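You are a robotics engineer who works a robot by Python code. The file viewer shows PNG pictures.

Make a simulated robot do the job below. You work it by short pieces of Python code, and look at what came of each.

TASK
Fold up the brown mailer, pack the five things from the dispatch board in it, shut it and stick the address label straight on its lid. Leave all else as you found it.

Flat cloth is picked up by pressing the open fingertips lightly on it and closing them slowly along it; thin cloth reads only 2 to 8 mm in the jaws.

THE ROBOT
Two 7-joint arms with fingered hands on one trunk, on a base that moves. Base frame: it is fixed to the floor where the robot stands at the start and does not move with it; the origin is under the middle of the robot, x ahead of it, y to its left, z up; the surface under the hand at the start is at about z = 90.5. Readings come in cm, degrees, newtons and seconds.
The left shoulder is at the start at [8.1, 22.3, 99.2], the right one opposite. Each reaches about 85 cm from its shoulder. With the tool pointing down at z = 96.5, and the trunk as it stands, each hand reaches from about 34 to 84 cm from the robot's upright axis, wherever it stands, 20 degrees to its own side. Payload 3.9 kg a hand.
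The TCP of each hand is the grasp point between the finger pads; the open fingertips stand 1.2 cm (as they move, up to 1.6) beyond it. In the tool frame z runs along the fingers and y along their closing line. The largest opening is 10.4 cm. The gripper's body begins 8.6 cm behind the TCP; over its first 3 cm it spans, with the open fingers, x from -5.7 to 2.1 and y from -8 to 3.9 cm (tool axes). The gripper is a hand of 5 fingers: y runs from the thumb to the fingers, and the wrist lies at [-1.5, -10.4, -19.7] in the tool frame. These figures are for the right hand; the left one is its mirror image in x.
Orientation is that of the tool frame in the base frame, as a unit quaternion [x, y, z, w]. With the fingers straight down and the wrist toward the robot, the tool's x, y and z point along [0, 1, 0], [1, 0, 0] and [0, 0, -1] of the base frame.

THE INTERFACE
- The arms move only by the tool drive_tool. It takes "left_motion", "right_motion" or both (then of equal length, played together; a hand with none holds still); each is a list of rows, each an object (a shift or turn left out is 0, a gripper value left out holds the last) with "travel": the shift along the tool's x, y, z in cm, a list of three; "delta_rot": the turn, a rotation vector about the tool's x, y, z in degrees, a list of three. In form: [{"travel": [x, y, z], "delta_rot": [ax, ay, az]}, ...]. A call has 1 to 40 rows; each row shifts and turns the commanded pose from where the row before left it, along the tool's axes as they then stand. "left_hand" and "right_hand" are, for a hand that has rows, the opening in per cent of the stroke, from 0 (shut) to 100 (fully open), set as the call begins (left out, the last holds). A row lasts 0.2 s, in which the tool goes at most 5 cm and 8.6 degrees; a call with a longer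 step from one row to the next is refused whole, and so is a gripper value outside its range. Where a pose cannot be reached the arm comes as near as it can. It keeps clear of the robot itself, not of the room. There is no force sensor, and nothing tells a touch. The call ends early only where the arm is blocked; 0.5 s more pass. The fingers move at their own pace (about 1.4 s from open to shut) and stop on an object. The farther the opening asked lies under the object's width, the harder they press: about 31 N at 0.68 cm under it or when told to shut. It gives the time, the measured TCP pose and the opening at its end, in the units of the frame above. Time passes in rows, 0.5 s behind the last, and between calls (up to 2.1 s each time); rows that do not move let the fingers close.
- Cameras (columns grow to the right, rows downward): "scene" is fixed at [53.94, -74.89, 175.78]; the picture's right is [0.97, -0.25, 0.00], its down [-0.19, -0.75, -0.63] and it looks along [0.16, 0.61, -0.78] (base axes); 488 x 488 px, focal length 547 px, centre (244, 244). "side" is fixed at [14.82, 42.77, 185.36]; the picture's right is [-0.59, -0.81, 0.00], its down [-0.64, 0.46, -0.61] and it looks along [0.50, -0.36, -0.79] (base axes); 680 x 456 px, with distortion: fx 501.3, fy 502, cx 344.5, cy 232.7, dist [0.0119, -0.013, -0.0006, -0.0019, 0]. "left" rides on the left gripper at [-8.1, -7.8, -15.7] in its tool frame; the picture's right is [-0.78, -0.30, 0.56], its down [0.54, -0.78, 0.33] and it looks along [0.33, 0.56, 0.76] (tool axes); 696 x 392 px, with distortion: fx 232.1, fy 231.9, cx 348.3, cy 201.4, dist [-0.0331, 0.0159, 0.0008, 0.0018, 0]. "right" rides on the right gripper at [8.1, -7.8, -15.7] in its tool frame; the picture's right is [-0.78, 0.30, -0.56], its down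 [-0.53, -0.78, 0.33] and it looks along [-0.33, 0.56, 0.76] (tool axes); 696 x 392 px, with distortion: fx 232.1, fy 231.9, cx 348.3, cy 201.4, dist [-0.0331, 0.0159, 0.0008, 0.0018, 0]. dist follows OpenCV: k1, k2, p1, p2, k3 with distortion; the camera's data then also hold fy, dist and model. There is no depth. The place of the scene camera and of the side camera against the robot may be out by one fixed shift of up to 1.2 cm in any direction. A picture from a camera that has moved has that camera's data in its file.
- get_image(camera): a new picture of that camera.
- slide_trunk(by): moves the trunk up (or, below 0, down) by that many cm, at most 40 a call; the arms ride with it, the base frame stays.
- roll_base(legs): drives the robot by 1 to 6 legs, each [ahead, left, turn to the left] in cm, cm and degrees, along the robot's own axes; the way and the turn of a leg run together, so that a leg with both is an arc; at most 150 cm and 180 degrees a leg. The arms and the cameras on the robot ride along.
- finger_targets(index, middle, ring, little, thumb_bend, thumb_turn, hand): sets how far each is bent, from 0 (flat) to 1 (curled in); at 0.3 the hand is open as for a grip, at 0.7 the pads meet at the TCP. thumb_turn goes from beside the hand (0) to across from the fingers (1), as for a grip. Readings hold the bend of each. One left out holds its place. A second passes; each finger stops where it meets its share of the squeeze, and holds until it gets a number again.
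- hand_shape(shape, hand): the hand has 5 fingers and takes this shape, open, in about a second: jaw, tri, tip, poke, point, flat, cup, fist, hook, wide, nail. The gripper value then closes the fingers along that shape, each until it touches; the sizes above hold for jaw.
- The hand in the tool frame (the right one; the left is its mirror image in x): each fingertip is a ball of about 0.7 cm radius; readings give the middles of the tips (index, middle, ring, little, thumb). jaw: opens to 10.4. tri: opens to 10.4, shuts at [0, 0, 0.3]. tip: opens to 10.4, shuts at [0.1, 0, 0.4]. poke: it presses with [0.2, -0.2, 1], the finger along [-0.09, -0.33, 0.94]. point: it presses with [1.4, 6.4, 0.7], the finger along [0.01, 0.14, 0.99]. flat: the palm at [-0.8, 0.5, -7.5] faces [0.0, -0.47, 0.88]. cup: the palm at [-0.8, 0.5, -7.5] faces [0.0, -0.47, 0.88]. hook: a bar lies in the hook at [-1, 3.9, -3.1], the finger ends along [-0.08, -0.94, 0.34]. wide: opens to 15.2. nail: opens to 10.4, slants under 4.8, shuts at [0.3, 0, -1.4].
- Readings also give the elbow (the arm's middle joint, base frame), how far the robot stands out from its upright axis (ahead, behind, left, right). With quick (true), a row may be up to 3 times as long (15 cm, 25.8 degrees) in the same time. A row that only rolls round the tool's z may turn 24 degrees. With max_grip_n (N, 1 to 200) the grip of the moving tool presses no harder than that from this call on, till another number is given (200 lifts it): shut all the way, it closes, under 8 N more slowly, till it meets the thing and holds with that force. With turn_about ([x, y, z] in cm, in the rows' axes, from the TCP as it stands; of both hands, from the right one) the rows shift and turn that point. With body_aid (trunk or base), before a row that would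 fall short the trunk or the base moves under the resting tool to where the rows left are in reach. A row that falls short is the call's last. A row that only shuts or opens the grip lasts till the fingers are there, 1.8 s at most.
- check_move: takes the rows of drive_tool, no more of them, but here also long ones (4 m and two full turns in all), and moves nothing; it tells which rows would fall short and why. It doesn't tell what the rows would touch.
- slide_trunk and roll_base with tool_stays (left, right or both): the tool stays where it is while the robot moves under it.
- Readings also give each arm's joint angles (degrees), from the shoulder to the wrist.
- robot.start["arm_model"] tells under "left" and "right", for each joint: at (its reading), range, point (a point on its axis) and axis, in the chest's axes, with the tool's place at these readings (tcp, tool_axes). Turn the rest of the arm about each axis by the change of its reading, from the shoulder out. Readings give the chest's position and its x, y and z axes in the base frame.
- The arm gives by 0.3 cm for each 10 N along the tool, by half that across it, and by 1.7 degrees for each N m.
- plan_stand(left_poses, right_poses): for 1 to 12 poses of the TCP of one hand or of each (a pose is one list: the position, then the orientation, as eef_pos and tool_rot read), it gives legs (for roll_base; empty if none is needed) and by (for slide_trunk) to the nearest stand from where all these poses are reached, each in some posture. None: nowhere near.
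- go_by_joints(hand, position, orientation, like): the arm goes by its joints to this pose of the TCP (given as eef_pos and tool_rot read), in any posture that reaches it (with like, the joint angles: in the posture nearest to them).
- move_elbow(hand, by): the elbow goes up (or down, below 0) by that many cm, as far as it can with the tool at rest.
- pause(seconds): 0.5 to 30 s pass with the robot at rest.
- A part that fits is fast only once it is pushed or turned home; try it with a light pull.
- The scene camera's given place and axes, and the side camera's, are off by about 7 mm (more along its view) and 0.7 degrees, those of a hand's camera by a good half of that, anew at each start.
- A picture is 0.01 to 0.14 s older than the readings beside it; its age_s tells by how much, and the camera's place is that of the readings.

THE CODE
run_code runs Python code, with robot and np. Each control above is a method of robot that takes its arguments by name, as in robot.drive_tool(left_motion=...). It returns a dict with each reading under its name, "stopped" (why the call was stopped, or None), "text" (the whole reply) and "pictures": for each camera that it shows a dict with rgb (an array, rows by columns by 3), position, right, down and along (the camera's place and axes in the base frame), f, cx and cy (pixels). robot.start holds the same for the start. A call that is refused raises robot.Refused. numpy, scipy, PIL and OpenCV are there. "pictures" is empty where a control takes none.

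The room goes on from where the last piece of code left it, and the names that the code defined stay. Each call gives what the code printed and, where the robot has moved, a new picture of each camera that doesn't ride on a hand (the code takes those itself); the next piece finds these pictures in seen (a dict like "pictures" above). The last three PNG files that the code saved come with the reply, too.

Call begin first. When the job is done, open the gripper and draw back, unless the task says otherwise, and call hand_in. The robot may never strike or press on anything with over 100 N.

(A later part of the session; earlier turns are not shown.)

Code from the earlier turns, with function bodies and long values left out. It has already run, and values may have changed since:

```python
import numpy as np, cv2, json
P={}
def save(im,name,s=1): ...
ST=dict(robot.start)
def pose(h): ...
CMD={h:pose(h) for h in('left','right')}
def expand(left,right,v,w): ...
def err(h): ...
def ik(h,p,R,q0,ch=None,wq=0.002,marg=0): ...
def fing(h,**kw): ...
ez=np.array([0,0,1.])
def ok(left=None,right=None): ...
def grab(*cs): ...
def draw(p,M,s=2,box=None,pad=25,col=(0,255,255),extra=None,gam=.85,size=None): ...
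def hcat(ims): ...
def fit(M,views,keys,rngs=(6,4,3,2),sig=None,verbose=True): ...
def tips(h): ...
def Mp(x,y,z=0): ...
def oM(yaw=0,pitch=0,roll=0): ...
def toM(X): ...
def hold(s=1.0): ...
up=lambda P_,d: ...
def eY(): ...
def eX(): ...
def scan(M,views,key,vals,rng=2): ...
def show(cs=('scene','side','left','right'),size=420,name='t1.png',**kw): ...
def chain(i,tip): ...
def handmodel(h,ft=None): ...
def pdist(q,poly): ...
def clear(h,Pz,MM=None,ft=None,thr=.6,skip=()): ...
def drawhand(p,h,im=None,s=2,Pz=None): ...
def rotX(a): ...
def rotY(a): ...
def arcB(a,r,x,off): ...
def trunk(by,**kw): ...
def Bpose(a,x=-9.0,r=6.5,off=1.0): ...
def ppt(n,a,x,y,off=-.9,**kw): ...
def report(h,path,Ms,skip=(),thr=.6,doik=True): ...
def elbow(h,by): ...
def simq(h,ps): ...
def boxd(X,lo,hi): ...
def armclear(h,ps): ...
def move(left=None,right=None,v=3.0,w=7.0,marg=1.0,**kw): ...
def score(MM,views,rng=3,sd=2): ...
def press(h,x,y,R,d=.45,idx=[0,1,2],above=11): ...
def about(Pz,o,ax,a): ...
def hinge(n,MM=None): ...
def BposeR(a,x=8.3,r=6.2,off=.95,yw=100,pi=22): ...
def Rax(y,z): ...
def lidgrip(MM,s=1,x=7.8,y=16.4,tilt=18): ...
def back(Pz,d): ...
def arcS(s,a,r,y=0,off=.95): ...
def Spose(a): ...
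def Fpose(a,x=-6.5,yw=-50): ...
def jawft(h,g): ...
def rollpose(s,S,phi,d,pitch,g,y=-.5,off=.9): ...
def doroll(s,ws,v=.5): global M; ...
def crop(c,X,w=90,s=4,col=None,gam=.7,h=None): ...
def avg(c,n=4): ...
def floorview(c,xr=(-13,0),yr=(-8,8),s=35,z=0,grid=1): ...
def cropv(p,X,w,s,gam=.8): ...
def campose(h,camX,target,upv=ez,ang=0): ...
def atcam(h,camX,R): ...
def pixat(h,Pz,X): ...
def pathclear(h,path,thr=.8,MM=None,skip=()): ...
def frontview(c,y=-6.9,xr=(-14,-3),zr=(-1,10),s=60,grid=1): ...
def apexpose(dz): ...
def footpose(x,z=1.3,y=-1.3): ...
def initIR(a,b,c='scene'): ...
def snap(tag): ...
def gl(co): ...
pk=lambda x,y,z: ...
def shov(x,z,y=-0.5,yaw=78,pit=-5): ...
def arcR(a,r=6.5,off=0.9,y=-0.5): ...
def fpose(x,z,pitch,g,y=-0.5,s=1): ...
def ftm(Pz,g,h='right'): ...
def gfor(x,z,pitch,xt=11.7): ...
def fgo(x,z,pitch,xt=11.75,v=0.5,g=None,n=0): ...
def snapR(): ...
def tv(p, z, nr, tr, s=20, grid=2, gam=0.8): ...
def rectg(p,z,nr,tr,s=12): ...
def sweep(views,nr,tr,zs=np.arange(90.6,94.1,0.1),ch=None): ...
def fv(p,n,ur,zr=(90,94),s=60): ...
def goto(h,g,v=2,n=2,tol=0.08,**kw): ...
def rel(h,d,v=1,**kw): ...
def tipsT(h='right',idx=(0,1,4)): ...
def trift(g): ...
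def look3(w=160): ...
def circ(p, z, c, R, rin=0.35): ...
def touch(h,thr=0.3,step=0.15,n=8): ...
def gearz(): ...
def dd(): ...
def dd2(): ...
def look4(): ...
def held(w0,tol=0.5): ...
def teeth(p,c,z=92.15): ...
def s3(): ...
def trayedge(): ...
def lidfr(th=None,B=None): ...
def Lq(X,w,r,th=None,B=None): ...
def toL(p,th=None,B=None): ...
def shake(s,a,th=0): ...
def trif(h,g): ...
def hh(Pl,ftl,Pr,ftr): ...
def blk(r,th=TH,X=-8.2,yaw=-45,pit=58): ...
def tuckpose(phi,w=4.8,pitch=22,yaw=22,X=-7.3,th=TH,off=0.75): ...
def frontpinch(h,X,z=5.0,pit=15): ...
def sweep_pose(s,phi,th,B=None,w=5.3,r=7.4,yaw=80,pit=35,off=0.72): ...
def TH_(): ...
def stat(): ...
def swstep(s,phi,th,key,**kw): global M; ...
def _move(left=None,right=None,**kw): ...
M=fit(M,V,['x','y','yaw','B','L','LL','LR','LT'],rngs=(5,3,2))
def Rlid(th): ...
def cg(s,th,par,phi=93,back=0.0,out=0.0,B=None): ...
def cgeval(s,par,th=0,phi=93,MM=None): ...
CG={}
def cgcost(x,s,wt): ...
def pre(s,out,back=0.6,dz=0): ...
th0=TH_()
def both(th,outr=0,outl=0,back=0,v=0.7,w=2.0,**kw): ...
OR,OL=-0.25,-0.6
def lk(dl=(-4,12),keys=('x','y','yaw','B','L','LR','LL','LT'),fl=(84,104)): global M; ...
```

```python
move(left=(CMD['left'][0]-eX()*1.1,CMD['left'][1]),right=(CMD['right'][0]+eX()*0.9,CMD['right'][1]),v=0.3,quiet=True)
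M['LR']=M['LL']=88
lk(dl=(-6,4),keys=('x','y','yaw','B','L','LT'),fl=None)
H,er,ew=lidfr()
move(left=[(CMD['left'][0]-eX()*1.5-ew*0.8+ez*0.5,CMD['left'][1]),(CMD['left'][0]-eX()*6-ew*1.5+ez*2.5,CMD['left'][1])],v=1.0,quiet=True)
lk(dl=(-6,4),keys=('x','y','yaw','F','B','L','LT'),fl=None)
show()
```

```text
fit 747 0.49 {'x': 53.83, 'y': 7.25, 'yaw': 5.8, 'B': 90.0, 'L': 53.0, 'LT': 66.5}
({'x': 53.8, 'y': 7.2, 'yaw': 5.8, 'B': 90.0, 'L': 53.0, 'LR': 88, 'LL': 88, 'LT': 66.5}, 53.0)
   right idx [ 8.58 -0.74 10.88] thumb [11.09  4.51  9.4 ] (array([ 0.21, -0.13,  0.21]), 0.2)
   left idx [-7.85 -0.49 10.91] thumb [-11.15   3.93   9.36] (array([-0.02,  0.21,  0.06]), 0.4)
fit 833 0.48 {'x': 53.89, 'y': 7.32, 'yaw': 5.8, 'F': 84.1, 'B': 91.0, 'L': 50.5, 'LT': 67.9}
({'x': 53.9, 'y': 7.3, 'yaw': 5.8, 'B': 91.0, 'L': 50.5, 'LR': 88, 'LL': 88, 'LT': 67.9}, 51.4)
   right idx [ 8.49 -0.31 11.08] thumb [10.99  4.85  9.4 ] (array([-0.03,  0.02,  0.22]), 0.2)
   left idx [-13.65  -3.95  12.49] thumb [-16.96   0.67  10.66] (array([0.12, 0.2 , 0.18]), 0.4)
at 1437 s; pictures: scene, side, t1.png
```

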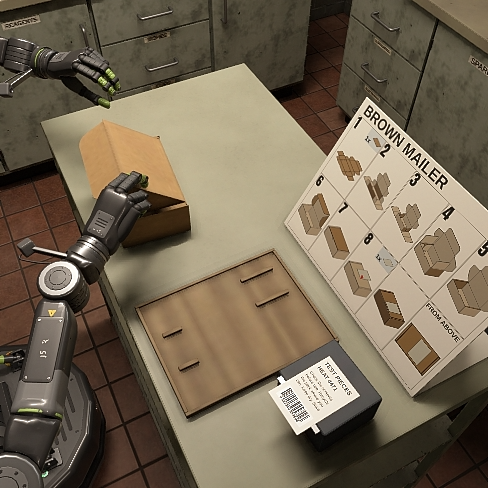

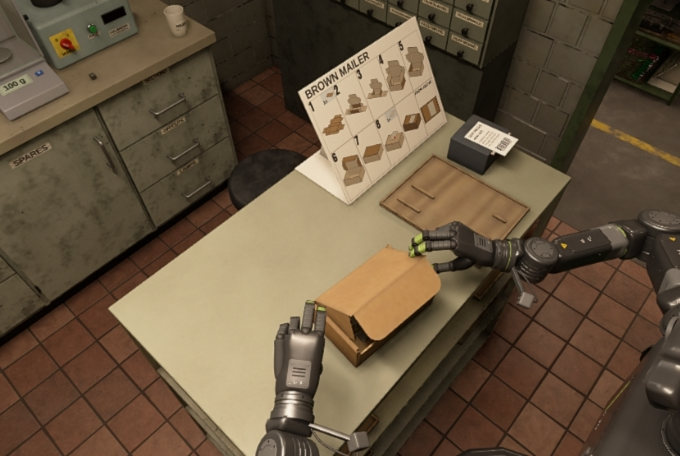

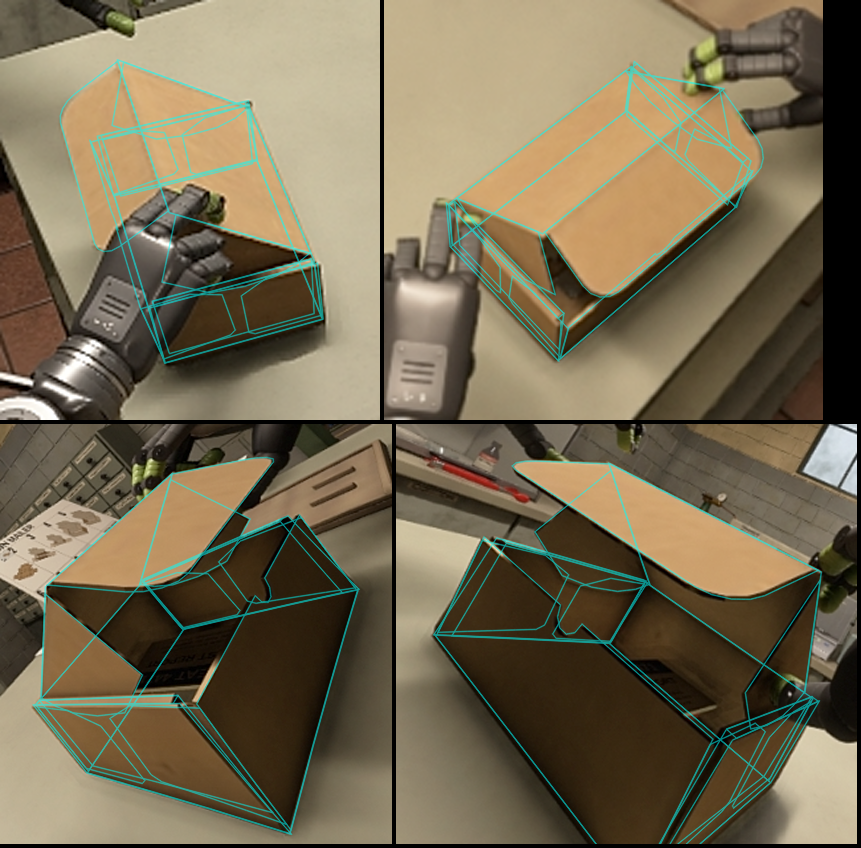

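```python
GT=56
def tg(th,phi,X=-1.0,u=4.6,offf=0.85,offt=0.85,B=None,yaw=0):
    f_=trif('left',GT); fm=(f_[0]+f_[1])/2
    d=fm-f_[4]; D=np.hypot(d[1],d[2])
    a=np.radians(phi)
    rt=13.4+u*np.cos(a)+offt*np.sin(a); wt=u*np.sin(a)-offt*np.cos(a)
    dw=wt+offf; dr=np.sqrt(D*D-dw*dw)
    H,er,ew=lidfr(th,B)
    v=-(dr*er+dw*ew)/D
    pit=np.degrees(np.arctan2(v[2],v@eY()))+np.degrees(np.arctan2(d[2],d[1]))
    Rr=oM(yaw,pit,0)
    return (Lq(X,wt,rt,th,B)-Rr.apply(f_[4]),Rr)
q_=np.array(ST['left_joint angles'])
for th,phi in ((51,68),(55,85),(58,97),(66,95)):
    Pz=tg(th,phi); MM=dict(M); MM['L']=th+90-M['B']; MM['LT']=phi
    tp=np.array([toL(p,th) for p in Pz[0]+Pz[1].apply(trif('left',GT))])
    q_,e=ik('left',Pz[0],Pz[1],q_)
    print(th,phi,toM(Pz[0]).round(1),tp[[0,1,4]].tolist(),clear('left',Pz,MM,trif('left',GT)),hh(Pz,trif('left',GT),pose('right'),None),q_.round(),round(e,2))
q_=np.array(ST['right_joint angles'])
for yaw,pit,rol in ((80,35,0),(90,20,0),(70,20,-20),(80,10,-10),(60,25,-25),(90,40,0)):
    f_=trif('right',15); Rr=oM(yaw,pit,rol)
    Pz=(Mp(0.5,7.9,2.6)-Rr.apply(f_[0]),Rr)
    qq,e=ik('right',Pz[0],Pz[1],q_)
    print(yaw,pit,rol,clear('right',Pz,ft=f_,thr=1.0),hh(tg(58,97),trif('left',GT),Pz,f_),qq.round(),round(e,2))
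```

```text
51 68 [-1.  -4.3 14.7] [[-0.27, -0.82, 10.34], [-1.93, -0.88, 10.38], [-1.0, 3.95, 15.91]] {'L': ('idx2', -0.0), 'LT': ('thumb2', -0.0)} (7.4, 'idx2', 'idx2') [ 128.   21. -105.  106.   80.  -71.   81.] 0.0
55 85 [-1.  -4.2 13.1] [[-0.27, -0.82, 9.61], [-1.93, -0.88, 9.66], [-1.0, 4.51, 14.65]] {'L': ('idx2', -0.0), 'LT': ('thumb2', -0.0)} (7.4, 'idx2', 'idx2') [ 125.   23. -105.  115.   63.  -73.   93.] 0.0
58 97 [-1.  -3.8 12. ] [[-0.27, -0.82, 8.83], [-1.93, -0.88, 8.87], [-1.0, 4.67, 13.68]] {'L': ('idx2', -0.0), 'LT': ('thumb2', -0.0)} (7.3, 'idx1', 'idx2') [ 122.   23. -105.  118.   54.  -75.   98.] 0.0
66 95 [-1.  -4.5 10.6] [[-0.27, -0.82, 8.97], [-1.93, -0.88, 9.02], [-1.0, 4.66, 13.85]] {'L': ('idx2', -0.0), 'LT': ('thumb2', -0.0)} (7.2, 'idx1', 'idx2') [ 117.   23. -107.  125.   40.  -81.  105.] 0.0
80 35 0 {'base': ('thumb2', 0.9), 'B': ('thumb0', -1.3), 'L': ('thumb0', -1.3), 'BR': ('thumb0', -0.1), 'LR': ('thumb0', -0.8), 'SR': ('thumb0', 0.3), 'PR': ('thumb0', -0.2), 'IR': ('thumb0', -0.3), 'table': ('thumb2', 0.5)} (7.4, 'idx2', 'palm') [ 81.  34. -82.  70. -35.  40. 106.] 0.0
90 20 0 {'B': ('idx1', 0.0), 'L': ('idx0', 0.0)} (6.9, 'idx2', 'palm') [ 90.  25. -88.  57. -42.  57. 111.] 0.0
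70 20 -20 {'B': ('idx1', -0.9), 'L': ('palm', -1.8), 'LT': ('cam', -1.7), 'LR': ('flange', -1.5)} (3.1, 'idx2', 'palm') [ 79.  37. -76.  95.  61. -37.  -2.] 0.0
80 10 -10 {'B': ('thumb1', -1.2), 'L': ('thumb1', -1.2), 'LT': ('cam', -0.7), 'LR': ('cam', -0.3)} (4.7, 'idx2', 'palm') [ 69.  21. -46.  77.  74. -70. -36.] 0.0
60 25 -25 {'B': ('idx1', -0.9), 'L': ('palm', -1.7), 'LT': ('flange', -1.2), 'LR': ('flange', -3.2)} (2.1, 'idx2', 'palm') [ 83.  37. -87. 104.  26. -41.  37.] 0.0
90 40 0 {'B': ('idx0', -0.0), 'L': ('idx0', 0.0), 'BR': ('thumb0', 0.5), 'LR': ('thumb0', 0.4), 'SR': ('thumb0', 0.4), 'PR': ('thumb0', 0.5), 'IR': ('thumb0', 0.5), 'table': ('thumb2', 0.2)} (8.2, 'idx2', 'idx0') [ 77.  27. -74.  55. -30.  58.  94.] 0.0
at 1437 s; pictures: none, as the robot has not moved
```

```python
th=TH_()
Pz=tg(th+1.5,67)
lp=[(Mp(-14,-6,20),oM(-20,30,-12)),(Mp(-6,-5,20),oM(-5,10,0)),up(Pz,3)]
for p_ in expand(lp,None,2,8)['left']:
    c_=clear('left',p_,ft=trif('left',GT),thr=0.8); d_=hh(p_,trif('left',GT),pose('right'),None)
    if c_ or d_[0]<3: print(toM(p_[0]).round(1),c_,d_)
print(ok(left=lp+[Pz,tg(55,85),tg(58,97),tg(66,95)]))
move(left=lp,lh=GT,v=2)
print(np.array(ST['left_fingertips'])-trif('left',GT))
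print(goto('left',up(Pz,1.2),v=1))
move(left=(CMD['left'][0]-ez*1.2,CMD['left'][1]),v=0.5)
lk(dl=(-4,6),keys=('x','y','yaw','F','B','L','LT'),fl=None)
show()
```

```text
True
left [ 49.27   8.08 108.51] err [0.07 0.18 0.31] 0.5 w 5.64 q [ 140   20 -114  106   88  -63   80]
[[ 0.005 -0.03  -0.02 ]
 [-0.105  0.015 -0.02 ]
 [ 0.01  -0.04  -0.02 ]
 [ 0.065 -0.065 -0.025]
 [ 0.08   0.1   -0.08 ]]
[ 0.11 -0.02  0.02]
left [ 49.34   7.98 105.48] err [0.14 0.08 0.28] 0.5 w 5.64 q [ 137   20 -115  109   83  -62   84]
fit 624 0.46 {'x': 53.93, 'y': 7.38, 'yaw': 5.3, 'F': 82.8, 'B': 91.1, 'L': 51.2, 'LT': 66.9}
({'x': 53.9, 'y': 7.4, 'yaw': 5.3, 'B': 91.1, 'L': 51.2, 'LR': 88, 'LL': 88, 'LT': 66.9}, 52.4)
   right idx [ 8.83 -0.67 10.68] thumb [11.28  4.6   9.17] (array([ 0.25, -0.16,  0.11]), 0.1)
   left idx [-0.25 -1.   10.49] thumb [-1.05  3.64 16.  ] (array([0.14, 0.08, 0.28]), 0.5)
at 1444 s; pictures: scene, side, t1.png
```

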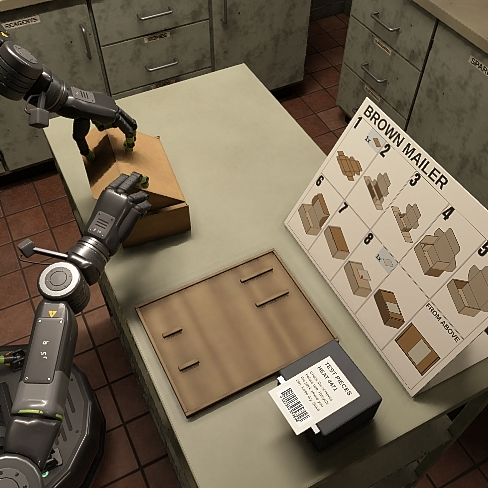

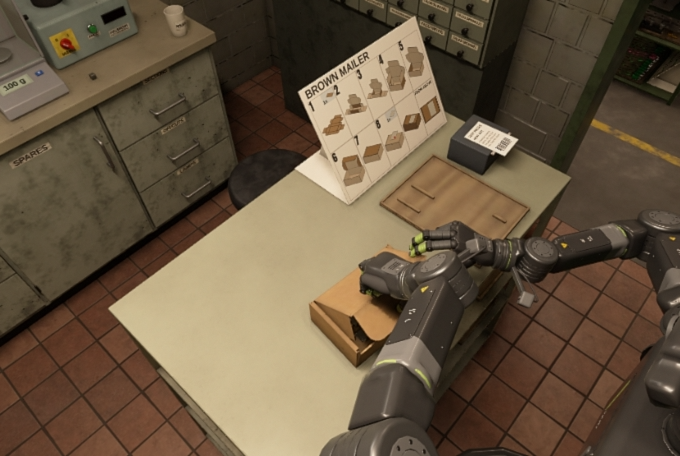

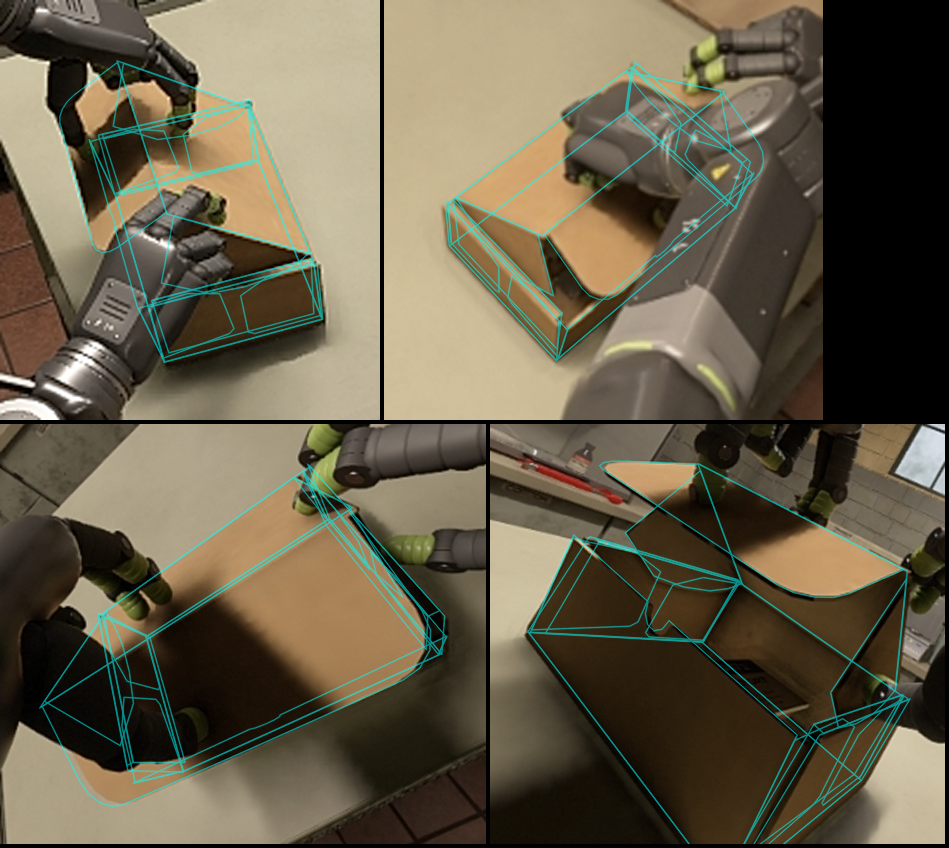

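```python
q_=np.array(ST['right_joint angles'])
MM=dict(M); MM['B']=83; MM['L']=60
f_=trif('right',15)
def blockpose(yaw,pit,rol,y=8.1,z=2.6,X=-0.5):
    Rr=oM(yaw,pit,rol); return (Mp(X,y,z)-Rr.apply(f_[0]),Rr)
for yaw,pit,rol in ((90,25,12),(85,25,18),(80,20,20),(75,15,25),(70,10,30),(60,0,35),(90,30,15)):
    Pz=blockpose(yaw,pit,rol)
    qq,e=ik('right',Pz[0],Pz[1],q_)
    print(yaw,pit,rol,clear('right',Pz,MM,ft=f_,thr=0.9),hh(tg(58,97),trif('left',GT),Pz,f_),qq.round(),round(e,2))
```

```text
90 25 12 {'B': ('idx1', -0.0), 'L': ('idx1', 0.2), 'table': ('thumb2', 0.8)} (8.7, 'idx2', 'idx0') [ 87.  13. -81.  30. -37.  76. 105.] 0.01
85 25 18 {'B': ('idx2', 0.0), 'L': ('idx1', 0.6), 'table': ('thumb2', 0.7)} (9.3, 'idx2', 'idx0') [ 86.  12. -81.  27. -36.  78. 109.] 0.01
80 20 20 {'B': ('idx2', 0.0), 'L': ('thumb0', 0.6)} (9.4, 'idx2', 'idx0') [ 88.  15. -85.  35. -37.  72. 118.] 0.01
75 15 25 {'B': ('idx2', 0.0), 'L': ('thumb0', 0.5)} (10.0, 'idx2', 'idx0') [ 89.  14. -87.  33. -38.  73. 126.] 0.01
70 10 30 {'B': ('thumb1', -0.3), 'L': ('thumb0', 0.5)} (10.6, 'idx2', 'idx0') [ 90.  12. -88.  31. -39.  74. 134.] 0.01
60 0 35 {'B': ('thumb1', -1.0), 'L': ('thumb1', -0.2)} (9.5, 'idx0', 'cam') [ 93.  14. -95.  36. -39.  70. 150.] 0.01
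90 30 15 {'B': ('idx2', 0.0), 'L': ('idx1', 0.4), 'table': ('thumb2', 0.5)} (9.2, 'idx2', 'idx0') [ 85.   7. -77.  17. -36.  85. 100.] 0.03
at 1444 s; pictures: none, as the robot has not moved
```

```python
H,er,ew=lidfr()
c0=CMD['right']
PB=blockpose(80,20,17,y=7.95,X=0.3)
rp1=[(c0[0]+eX()*1.5-ew*0.8+ez*0.5,c0[1]),(c0[0]+eX()*6-ew*1.5+ez*2.5,c0[1])]
rp2=[(Mp(19,4,17),oM(55,35,20)),(Mp(12,11,13),oM(80,20,17)),(PB[0]+eY()*1.5+ez*5,PB[1]),(PB[0]+eY()*1.2,PB[1])]
for p_ in expand(None,rp1+rp2,2,8)['right'][2:]:
    c_=clear('right',p_,ft=trif('right',40),thr=0.6); d_=hh(pose('left'),None,p_,trif('right',40))
    if c_ or d_[0]<3: print(toM(p_[0]).round(1),c_,d_)
print(ok(right=rp1+rp2+[PB]))
move(right=rp1,v=1.0)
lk(dl=(-6,4),keys=('x','y','yaw','F','B','L','LT'),fl=None)
```

```text
[1.9 9.7 2.2] {'table': ('thumb2', 0.5)} (11.0, 'mid1', 'palm')
True
right [ 54.01  -9.02 106.67] err [0.1  0.02 0.32] 0.1 w 4.44 q [ 45  73 -45 130 -16 -16  96]
fit 667 0.48 {'x': 54.03, 'y': 7.42, 'yaw': 5.6, 'F': 82.8, 'B': 91.8, 'L': 49.5, 'LT': 68.2}
({'x': 54.0, 'y': 7.4, 'yaw': 5.6, 'B': 91.8, 'L': 49.5, 'LR': 88, 'LL': 88, 'LT': 68.2}, 51.4)
   right idx [14.67 -3.98 12.58] thumb [17.1   1.27 10.98] (array([0.1 , 0.02, 0.32]), 0.1)
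   left idx [-0.47 -0.73 10.33] thumb [-1.17  4.12 15.88] (array([0.2 , 0.33, 0.1 ]), 0.5)
at 1447 s; pictures: scene, side
```

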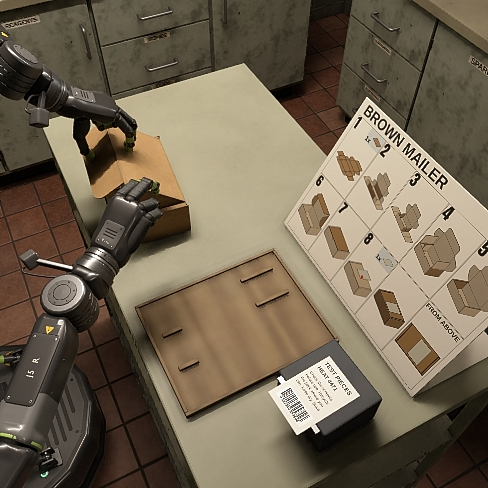

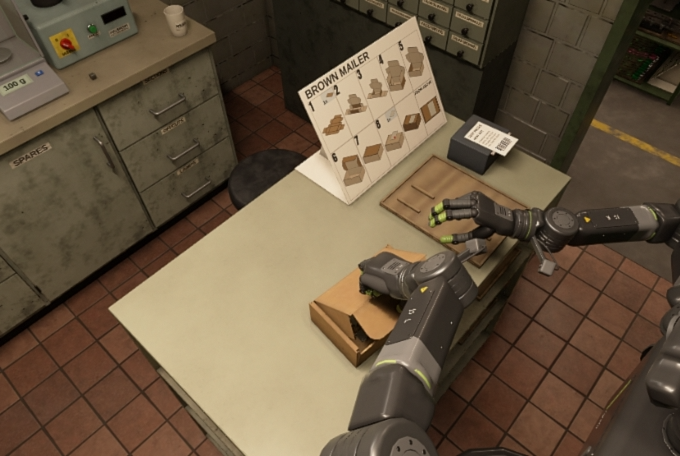

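```python
PB=blockpose(80,20,17,y=7.95,X=0.3,z=2.7)
rp2=[(Mp(19,4,17),oM(55,35,20)),(Mp(12,11,13),oM(80,20,17)),(PB[0]+eY()*1.5+ez*5,PB[1])]
move(right=rp2,rh=15,v=2.5)
print(err('left'))
print(goto('right',(PB[0]+eY()*1.2,PB[1])))
print(goto('right',PB,v=0.7))
print(toM(tips('right')).round(2),ST['right_joint angles'])
lk(dl=(-6,4),keys=('x','y','yaw','F','B','L','LT'),fl=None)
show()
```

```text
right [64.08  6.55 98.48] err [-0.09  0.01  0.33] 0.1 w 1.64 q [ 105   15 -122   38    0   68  110]
(array([0.17, 0.38, 0.07]), 0.4)
[-0.02  0.2   0.  ]
[-0.08 -0.03 -0.06]
[[ 0.33  7.73  2.69]
 [ 0.41  9.38  2.26]
 [ 4.76 11.93  6.44]
 [ 5.26 13.29  6.57]
 [ 3.12  8.16  1.47]] [101.1, 17.7, -121.6, 45.8, -0.8, 61.4, 105.8]
fit 582 0.26 {'x': 54.09, 'y': 7.52, 'yaw': 5.5, 'F': 84.8, 'B': 91.7, 'L': 51.6, 'LT': 71.1}
({'x': 54.1, 'y': 7.5, 'yaw': 5.5, 'B': 91.7, 'L': 51.6, 'LR': 88, 'LL': 88, 'LT': 71.1}, 53.3)
   right idx [ 0.41  3.1  -3.54] thumb [ 3.2   3.83 -4.62] (array([ 0.09, -0.12,  0.17]), 0.1)
   left idx [-0.36 -0.7  10.98] thumb [-1.35  3.21 15.71] (array([0.15, 0.45, 0.25]), 0.5)
at 1456 s; pictures: scene, side, t1.png
```

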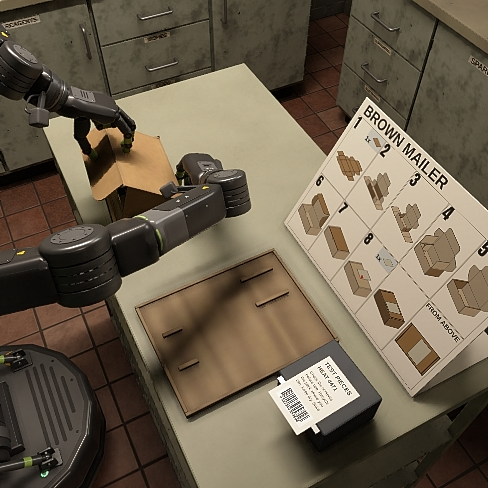

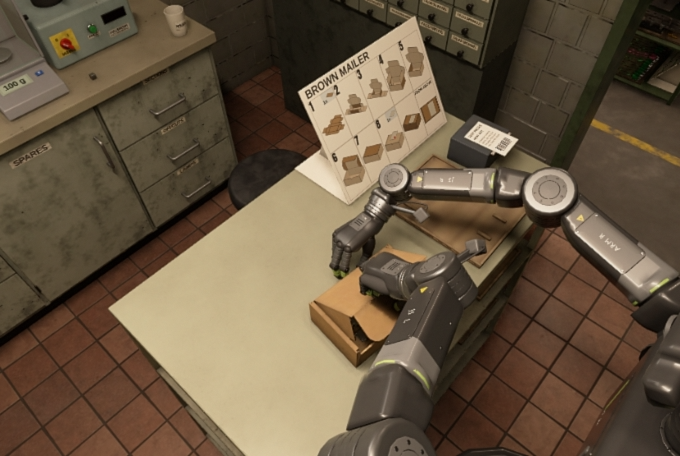

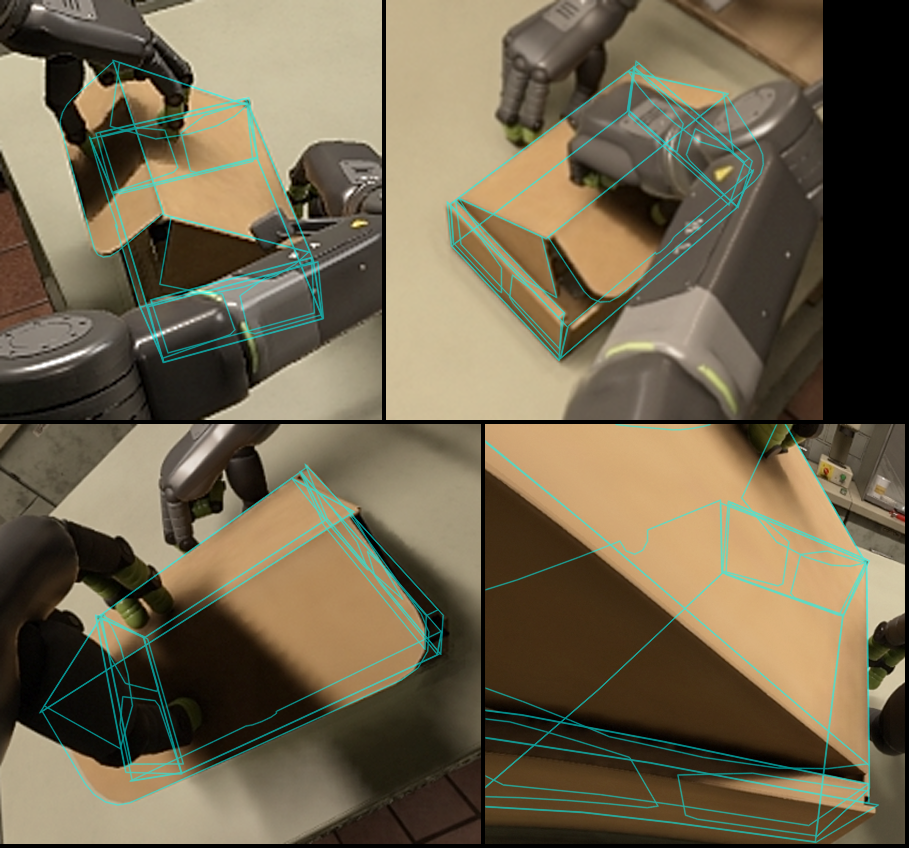

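```python
print(ST['left_width'],ST['left_fingertips'],ST['left_bend'],trif('left',GT).round(2).tolist())
hold(0.6)
print(ST['left_width'],ST['left_fingertips'],ST['left_bend'])
V=grab('scene','side','left')
M=fit(M,V,['x','y','yaw','F','B','L','LT'],rngs=(4,3,2)); print(stat())
show(('scene','left'),size=700)
```

```text
4.67 [[-0.91, 2.92, 0.41], [0.91, 2.98, 0.36], [2.51, -0.66, -5.74], [3.68, -0.83, -6.39], [0.05, -3.22, 0.33]] [0.52, 0.52, 0.97, 0.98, 0.51, 1.0] [[-0.78, 3.59, 0.43], [0.88, 3.6, 0.36], [2.46, -0.63, -5.5], [3.66, -0.76, -6.14], [-0.05, -3.74, 0.34]]
4.66 [[-0.91, 2.92, 0.41], [0.91, 2.98, 0.36], [2.5, -0.72, -5.66], [3.6, -0.76, -6.26], [0.05, -3.22, 0.33]] [0.52, 0.52, 0.96, 0.97, 0.51, 1.0]
fit 509 0.41 {'x': 54.07, 'y': 7.53, 'yaw': 5.6, 'F': 84.8, 'B': 91.5, 'L': 51.8, 'LT': 70.9}
({'x': 54.1, 'y': 7.5, 'yaw': 5.6, 'B': 91.5, 'L': 51.8, 'LR': 88, 'LL': 88, 'LT': 70.9}, 53.4)
at 1456 s; pictures: scene, side, t1.png
```

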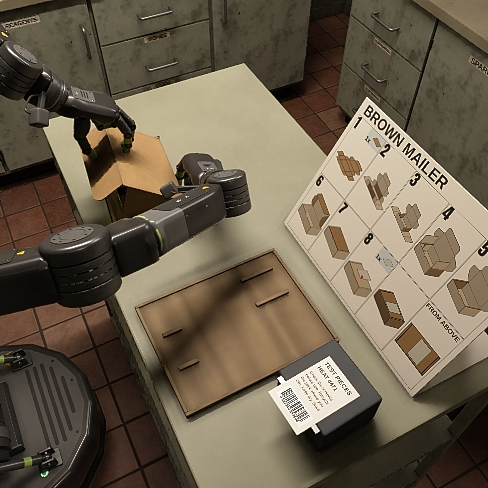

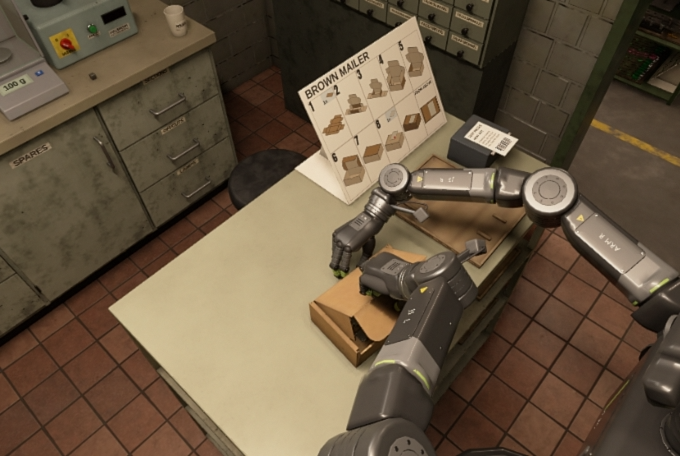

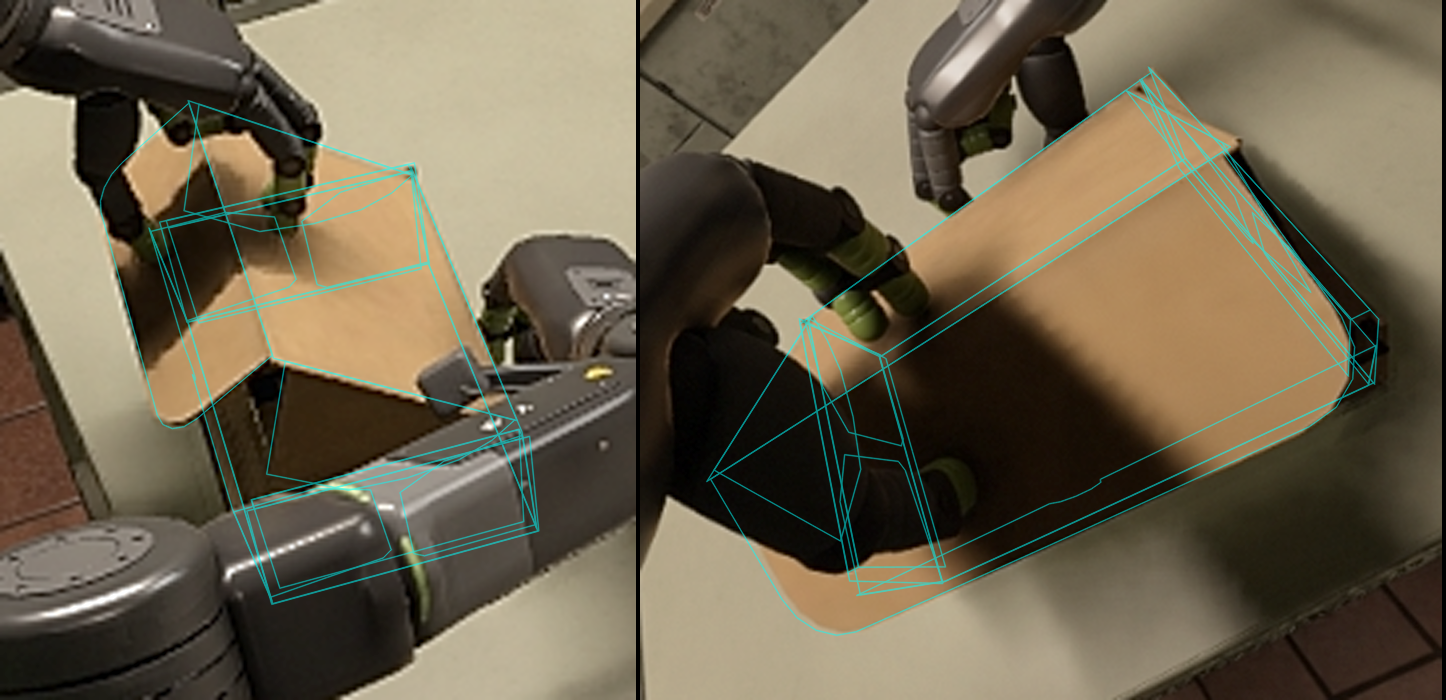

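```python
fing('left',index=0.485,middle=0.485,thumb_bend=0.48)
print(ST['left_width'],ST['left_fingertips'],ST['left_bend'])
def tipyz():
    H,er,ew=lidfr(); a=np.radians(M['LT']); t_=toM(H+13.4*er+6.8*(er*np.cos(a)+ew*np.sin(a)))
    F=np.radians(M['F']); return 'tip y,z',t_[1:].round(2),'wall top y',round(-6.9-7.3*np.cos(F),2)
def lk2(dl=(-5,8),dt=(-6,20),keys=('x','y','yaw','F','B','L','LT')):
    global M
    V=grab('scene','side','left')
    M=scan(M,V,'LT',M['LT']+np.arange(dt[0],dt[1],2)); M=scan(M,V,'L',M['L']+np.arange(dl[0],dl[1],1.5))
    M=fit(M,V,list(keys),rngs=(5,3,2))
    print(stat(),round(M['F'],1),tipyz()); print('   idx',toL(tips('left')[0]),'thumb',toL(tips('left')[4]),err('left'),ST['left_width'])
lk2(dt=(-6,6))
move(left=tg(54,80),v=0.5,w=2,quiet=True); lk2()
show(('scene','left'),size=600)
```

```text
5.77 [[-0.9, 3.55, 0.37], [0.89, 3.6, 0.35], [2.5, -0.72, -5.66], [3.6, -0.76, -6.26], [-0.04, -3.63, 0.28]] [0.48, 0.48, 0.96, 0.97, 0.48, 1.0]
fit 520 0.44 {'x': 54.07, 'y': 7.53, 'yaw': 5.6, 'F': 84.8, 'B': 91.6, 'L': 50.8, 'LT': 70.9}
({'x': 54.1, 'y': 7.5, 'yaw': 5.6, 'B': 91.6, 'L': 50.8, 'LR': 88, 'LL': 88, 'LT': 70.9}, 52.3) 84.8 ('tip y,z', array([-9.59, 11.76]), 'wall top y', np.float64(-7.56))
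   idx [-0.36 -0.92 10.55] thumb [-1.25  3.75 16.01] (array([0.12, 0.45, 0.22]), 0.5) 5.77
fit 516 0.4 {'x': 53.93, 'y': 7.48, 'yaw': 5.6, 'F': 85.7, 'B': 90.8, 'L': 52.9, 'LT': 78.9}
({'x': 53.9, 'y': 7.5, 'yaw': 5.6, 'B': 90.8, 'L': 52.9, 'LR': 88, 'LL': 88, 'LT': 78.9}, 53.7) 85.7 ('tip y,z', array([-9.01, 10.63]), 'wall top y', np.float64(-7.44))
   idx [-0.3  -0.86 10.03] thumb [-1.34  4.29 14.99] (array([-0.01,  0.16,  0.12]), 0.3) 5.71
at 1458 s; pictures: scene, side, t1.png
```

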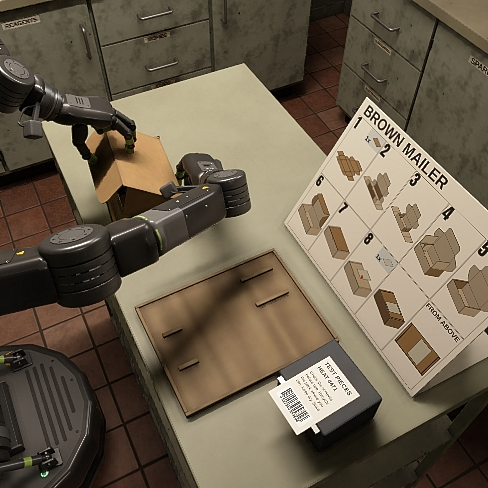

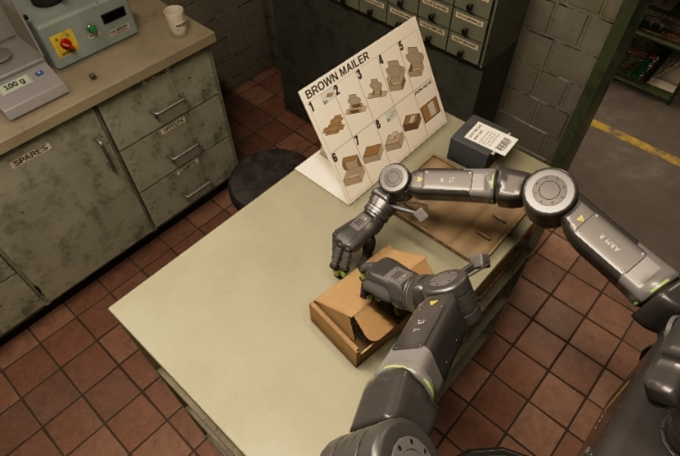

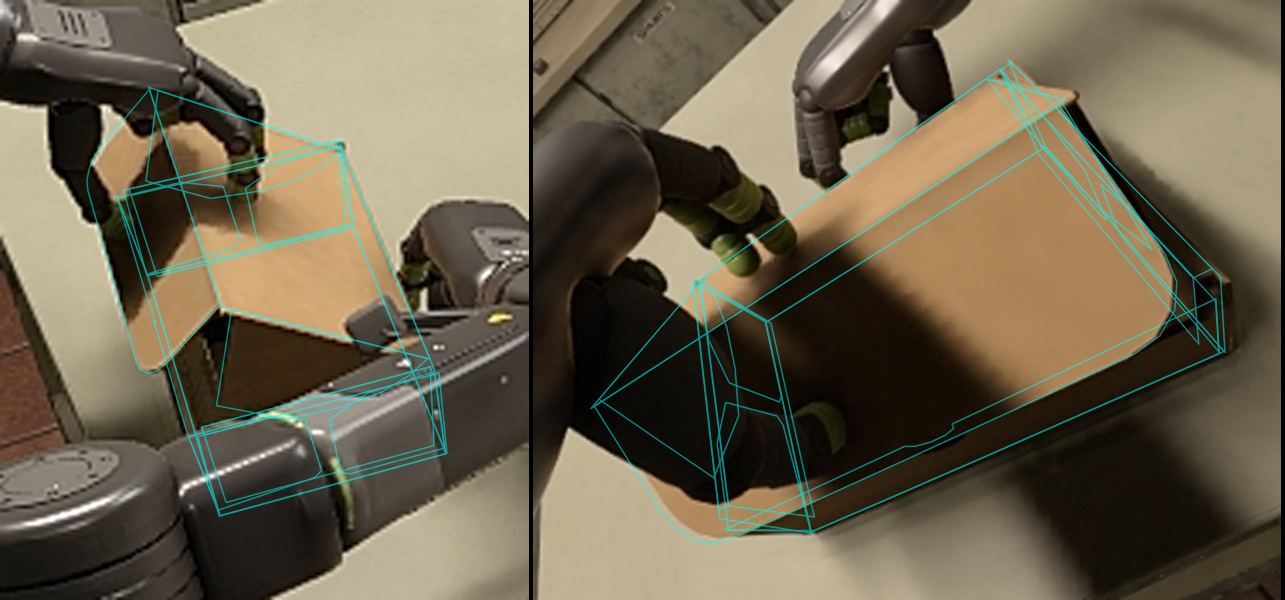

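```python
move(left=tg(55.5,90,B=89.5),v=0.5,w=2,quiet=True); lk2()
move(left=tg(57,98,B=min(M['B'],89)),v=0.5,w=2,quiet=True); lk2()
show(('scene','left'),size=600)
save(P['left']['rgb'],'t2.png')
```

```text
fit 534 0.37 {'x': 53.88, 'y': 7.52, 'yaw': 5.4, 'F': 85.5, 'B': 90.3, 'L': 56.3, 'LT': 89.1}
({'x': 53.9, 'y': 7.5, 'yaw': 5.4, 'B': 90.3, 'L': 56.3, 'LR': 88, 'LL': 88, 'LT': 89.1}, 56.5) 85.5 ('tip y,z', array([-8.15,  9.07]), 'wall top y', np.float64(-7.47))
   idx [-0.18 -1.22  9.48] thumb [-1.19  4.12 14.32] (array([-0.05,  0.13,  0.26]), 0.3) 5.79
fit 591 0.44 {'x': 54.1, 'y': 7.56, 'yaw': 4.8, 'F': 83.3, 'B': 90.1, 'L': 58.1, 'LT': 95.6}
({'x': 54.1, 'y': 7.6, 'yaw': 4.8, 'B': 90.1, 'L': 58.1, 'LR': 88, 'LL': 88, 'LT': 95.6}, 58.2) 83.3 ('tip y,z', array([-7.51,  8.26]), 'wall top y', np.float64(-7.75))
   idx [-0.34 -1.06  8.9 ] thumb [-1.21  4.29 13.78] (array([0.08, 0.27, 0.13]), 0.5) 5.83
at 1460 s; pictures: scene, side, t1.png, t2.png
```

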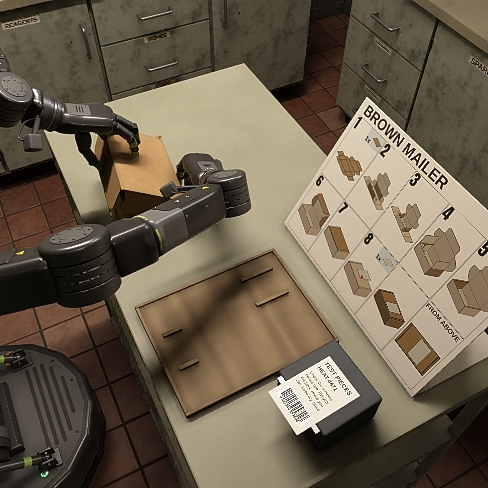

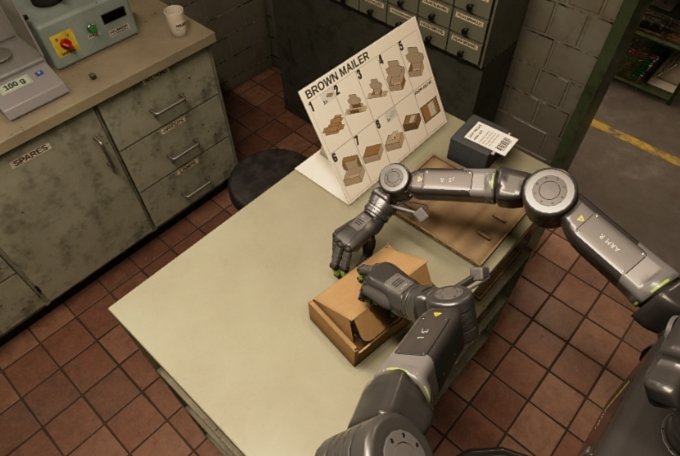

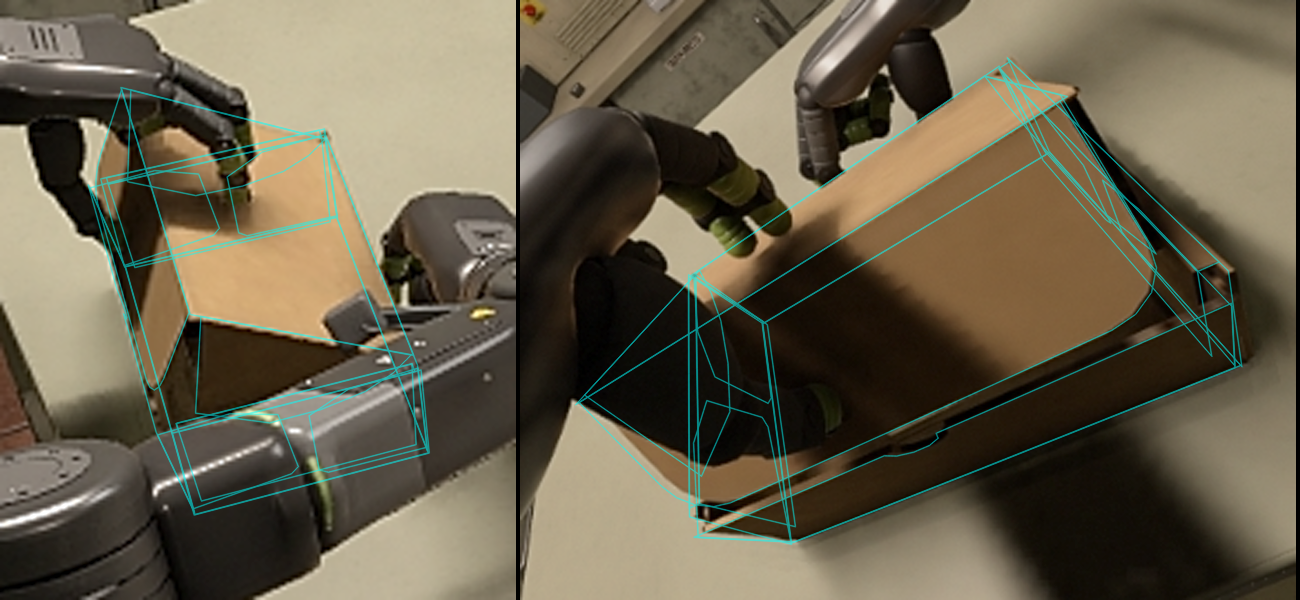

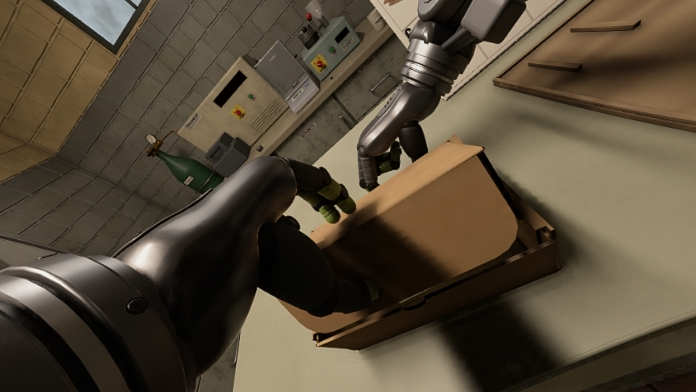

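```python
move(left=tg(58,101.5,B=89),v=0.5,w=2,quiet=True); lk2(dt=(-4,8))
a=draw(P['left'],M,size=600)
move(left=tg(62.5,100.5,B=89),v=0.4,w=2,quiet=True); lk2(dt=(-4,6))
save(hcat([a,draw(P['left'],M,size=600)]),'t1.png')
import cv2
im=P['left']['rgb'][180:380,280:600].astype(float); im=(255*(im/255)**0.6).astype(np.uint8)
save(cv2.resize(im,None,fx=3.5,fy=3.5,interpolation=cv2.INTER_CUBIC),'t2.png')
```

```text
fit 634 0.46 {'x': 54.15, 'y': 7.57, 'yaw': 4.8, 'F': 83.4, 'B': 90.1, 'L': 58.7, 'LT': 101.0}
({'x': 54.2, 'y': 7.6, 'yaw': 4.8, 'B': 90.1, 'L': 58.7, 'LR': 88, 'LL': 88, 'LT': 101.0}, 58.8) 83.4 ('tip y,z', array([-6.92,  7.86]), 'wall top y', np.float64(-7.74))
   idx [-0.26 -1.11  8.5 ] thumb [-1.23  4.28 13.32] (array([0.08, 0.18, 0.16]), 0.6) 5.88
fit 618 0.47 {'x': 54.12, 'y': 7.54, 'yaw': 4.8, 'F': 85.3, 'B': 90.2, 'L': 63.1, 'LT': 102.4}
({'x': 54.1, 'y': 7.5, 'yaw': 4.8, 'B': 90.2, 'L': 63.1, 'LR': 88, 'LL': 88, 'LT': 102.4}, 63.3) 85.3 ('tip y,z', array([-6.77,  6.73]), 'wall top y', np.float64(-7.5))
   idx [-0.2  -1.19  8.55] thumb [-1.24  4.24 13.37] (array([0.06, 0.1 , 0.23]), 0.5) 5.81
at 1462 s; pictures: scene, side, t1.png, t2.png
```

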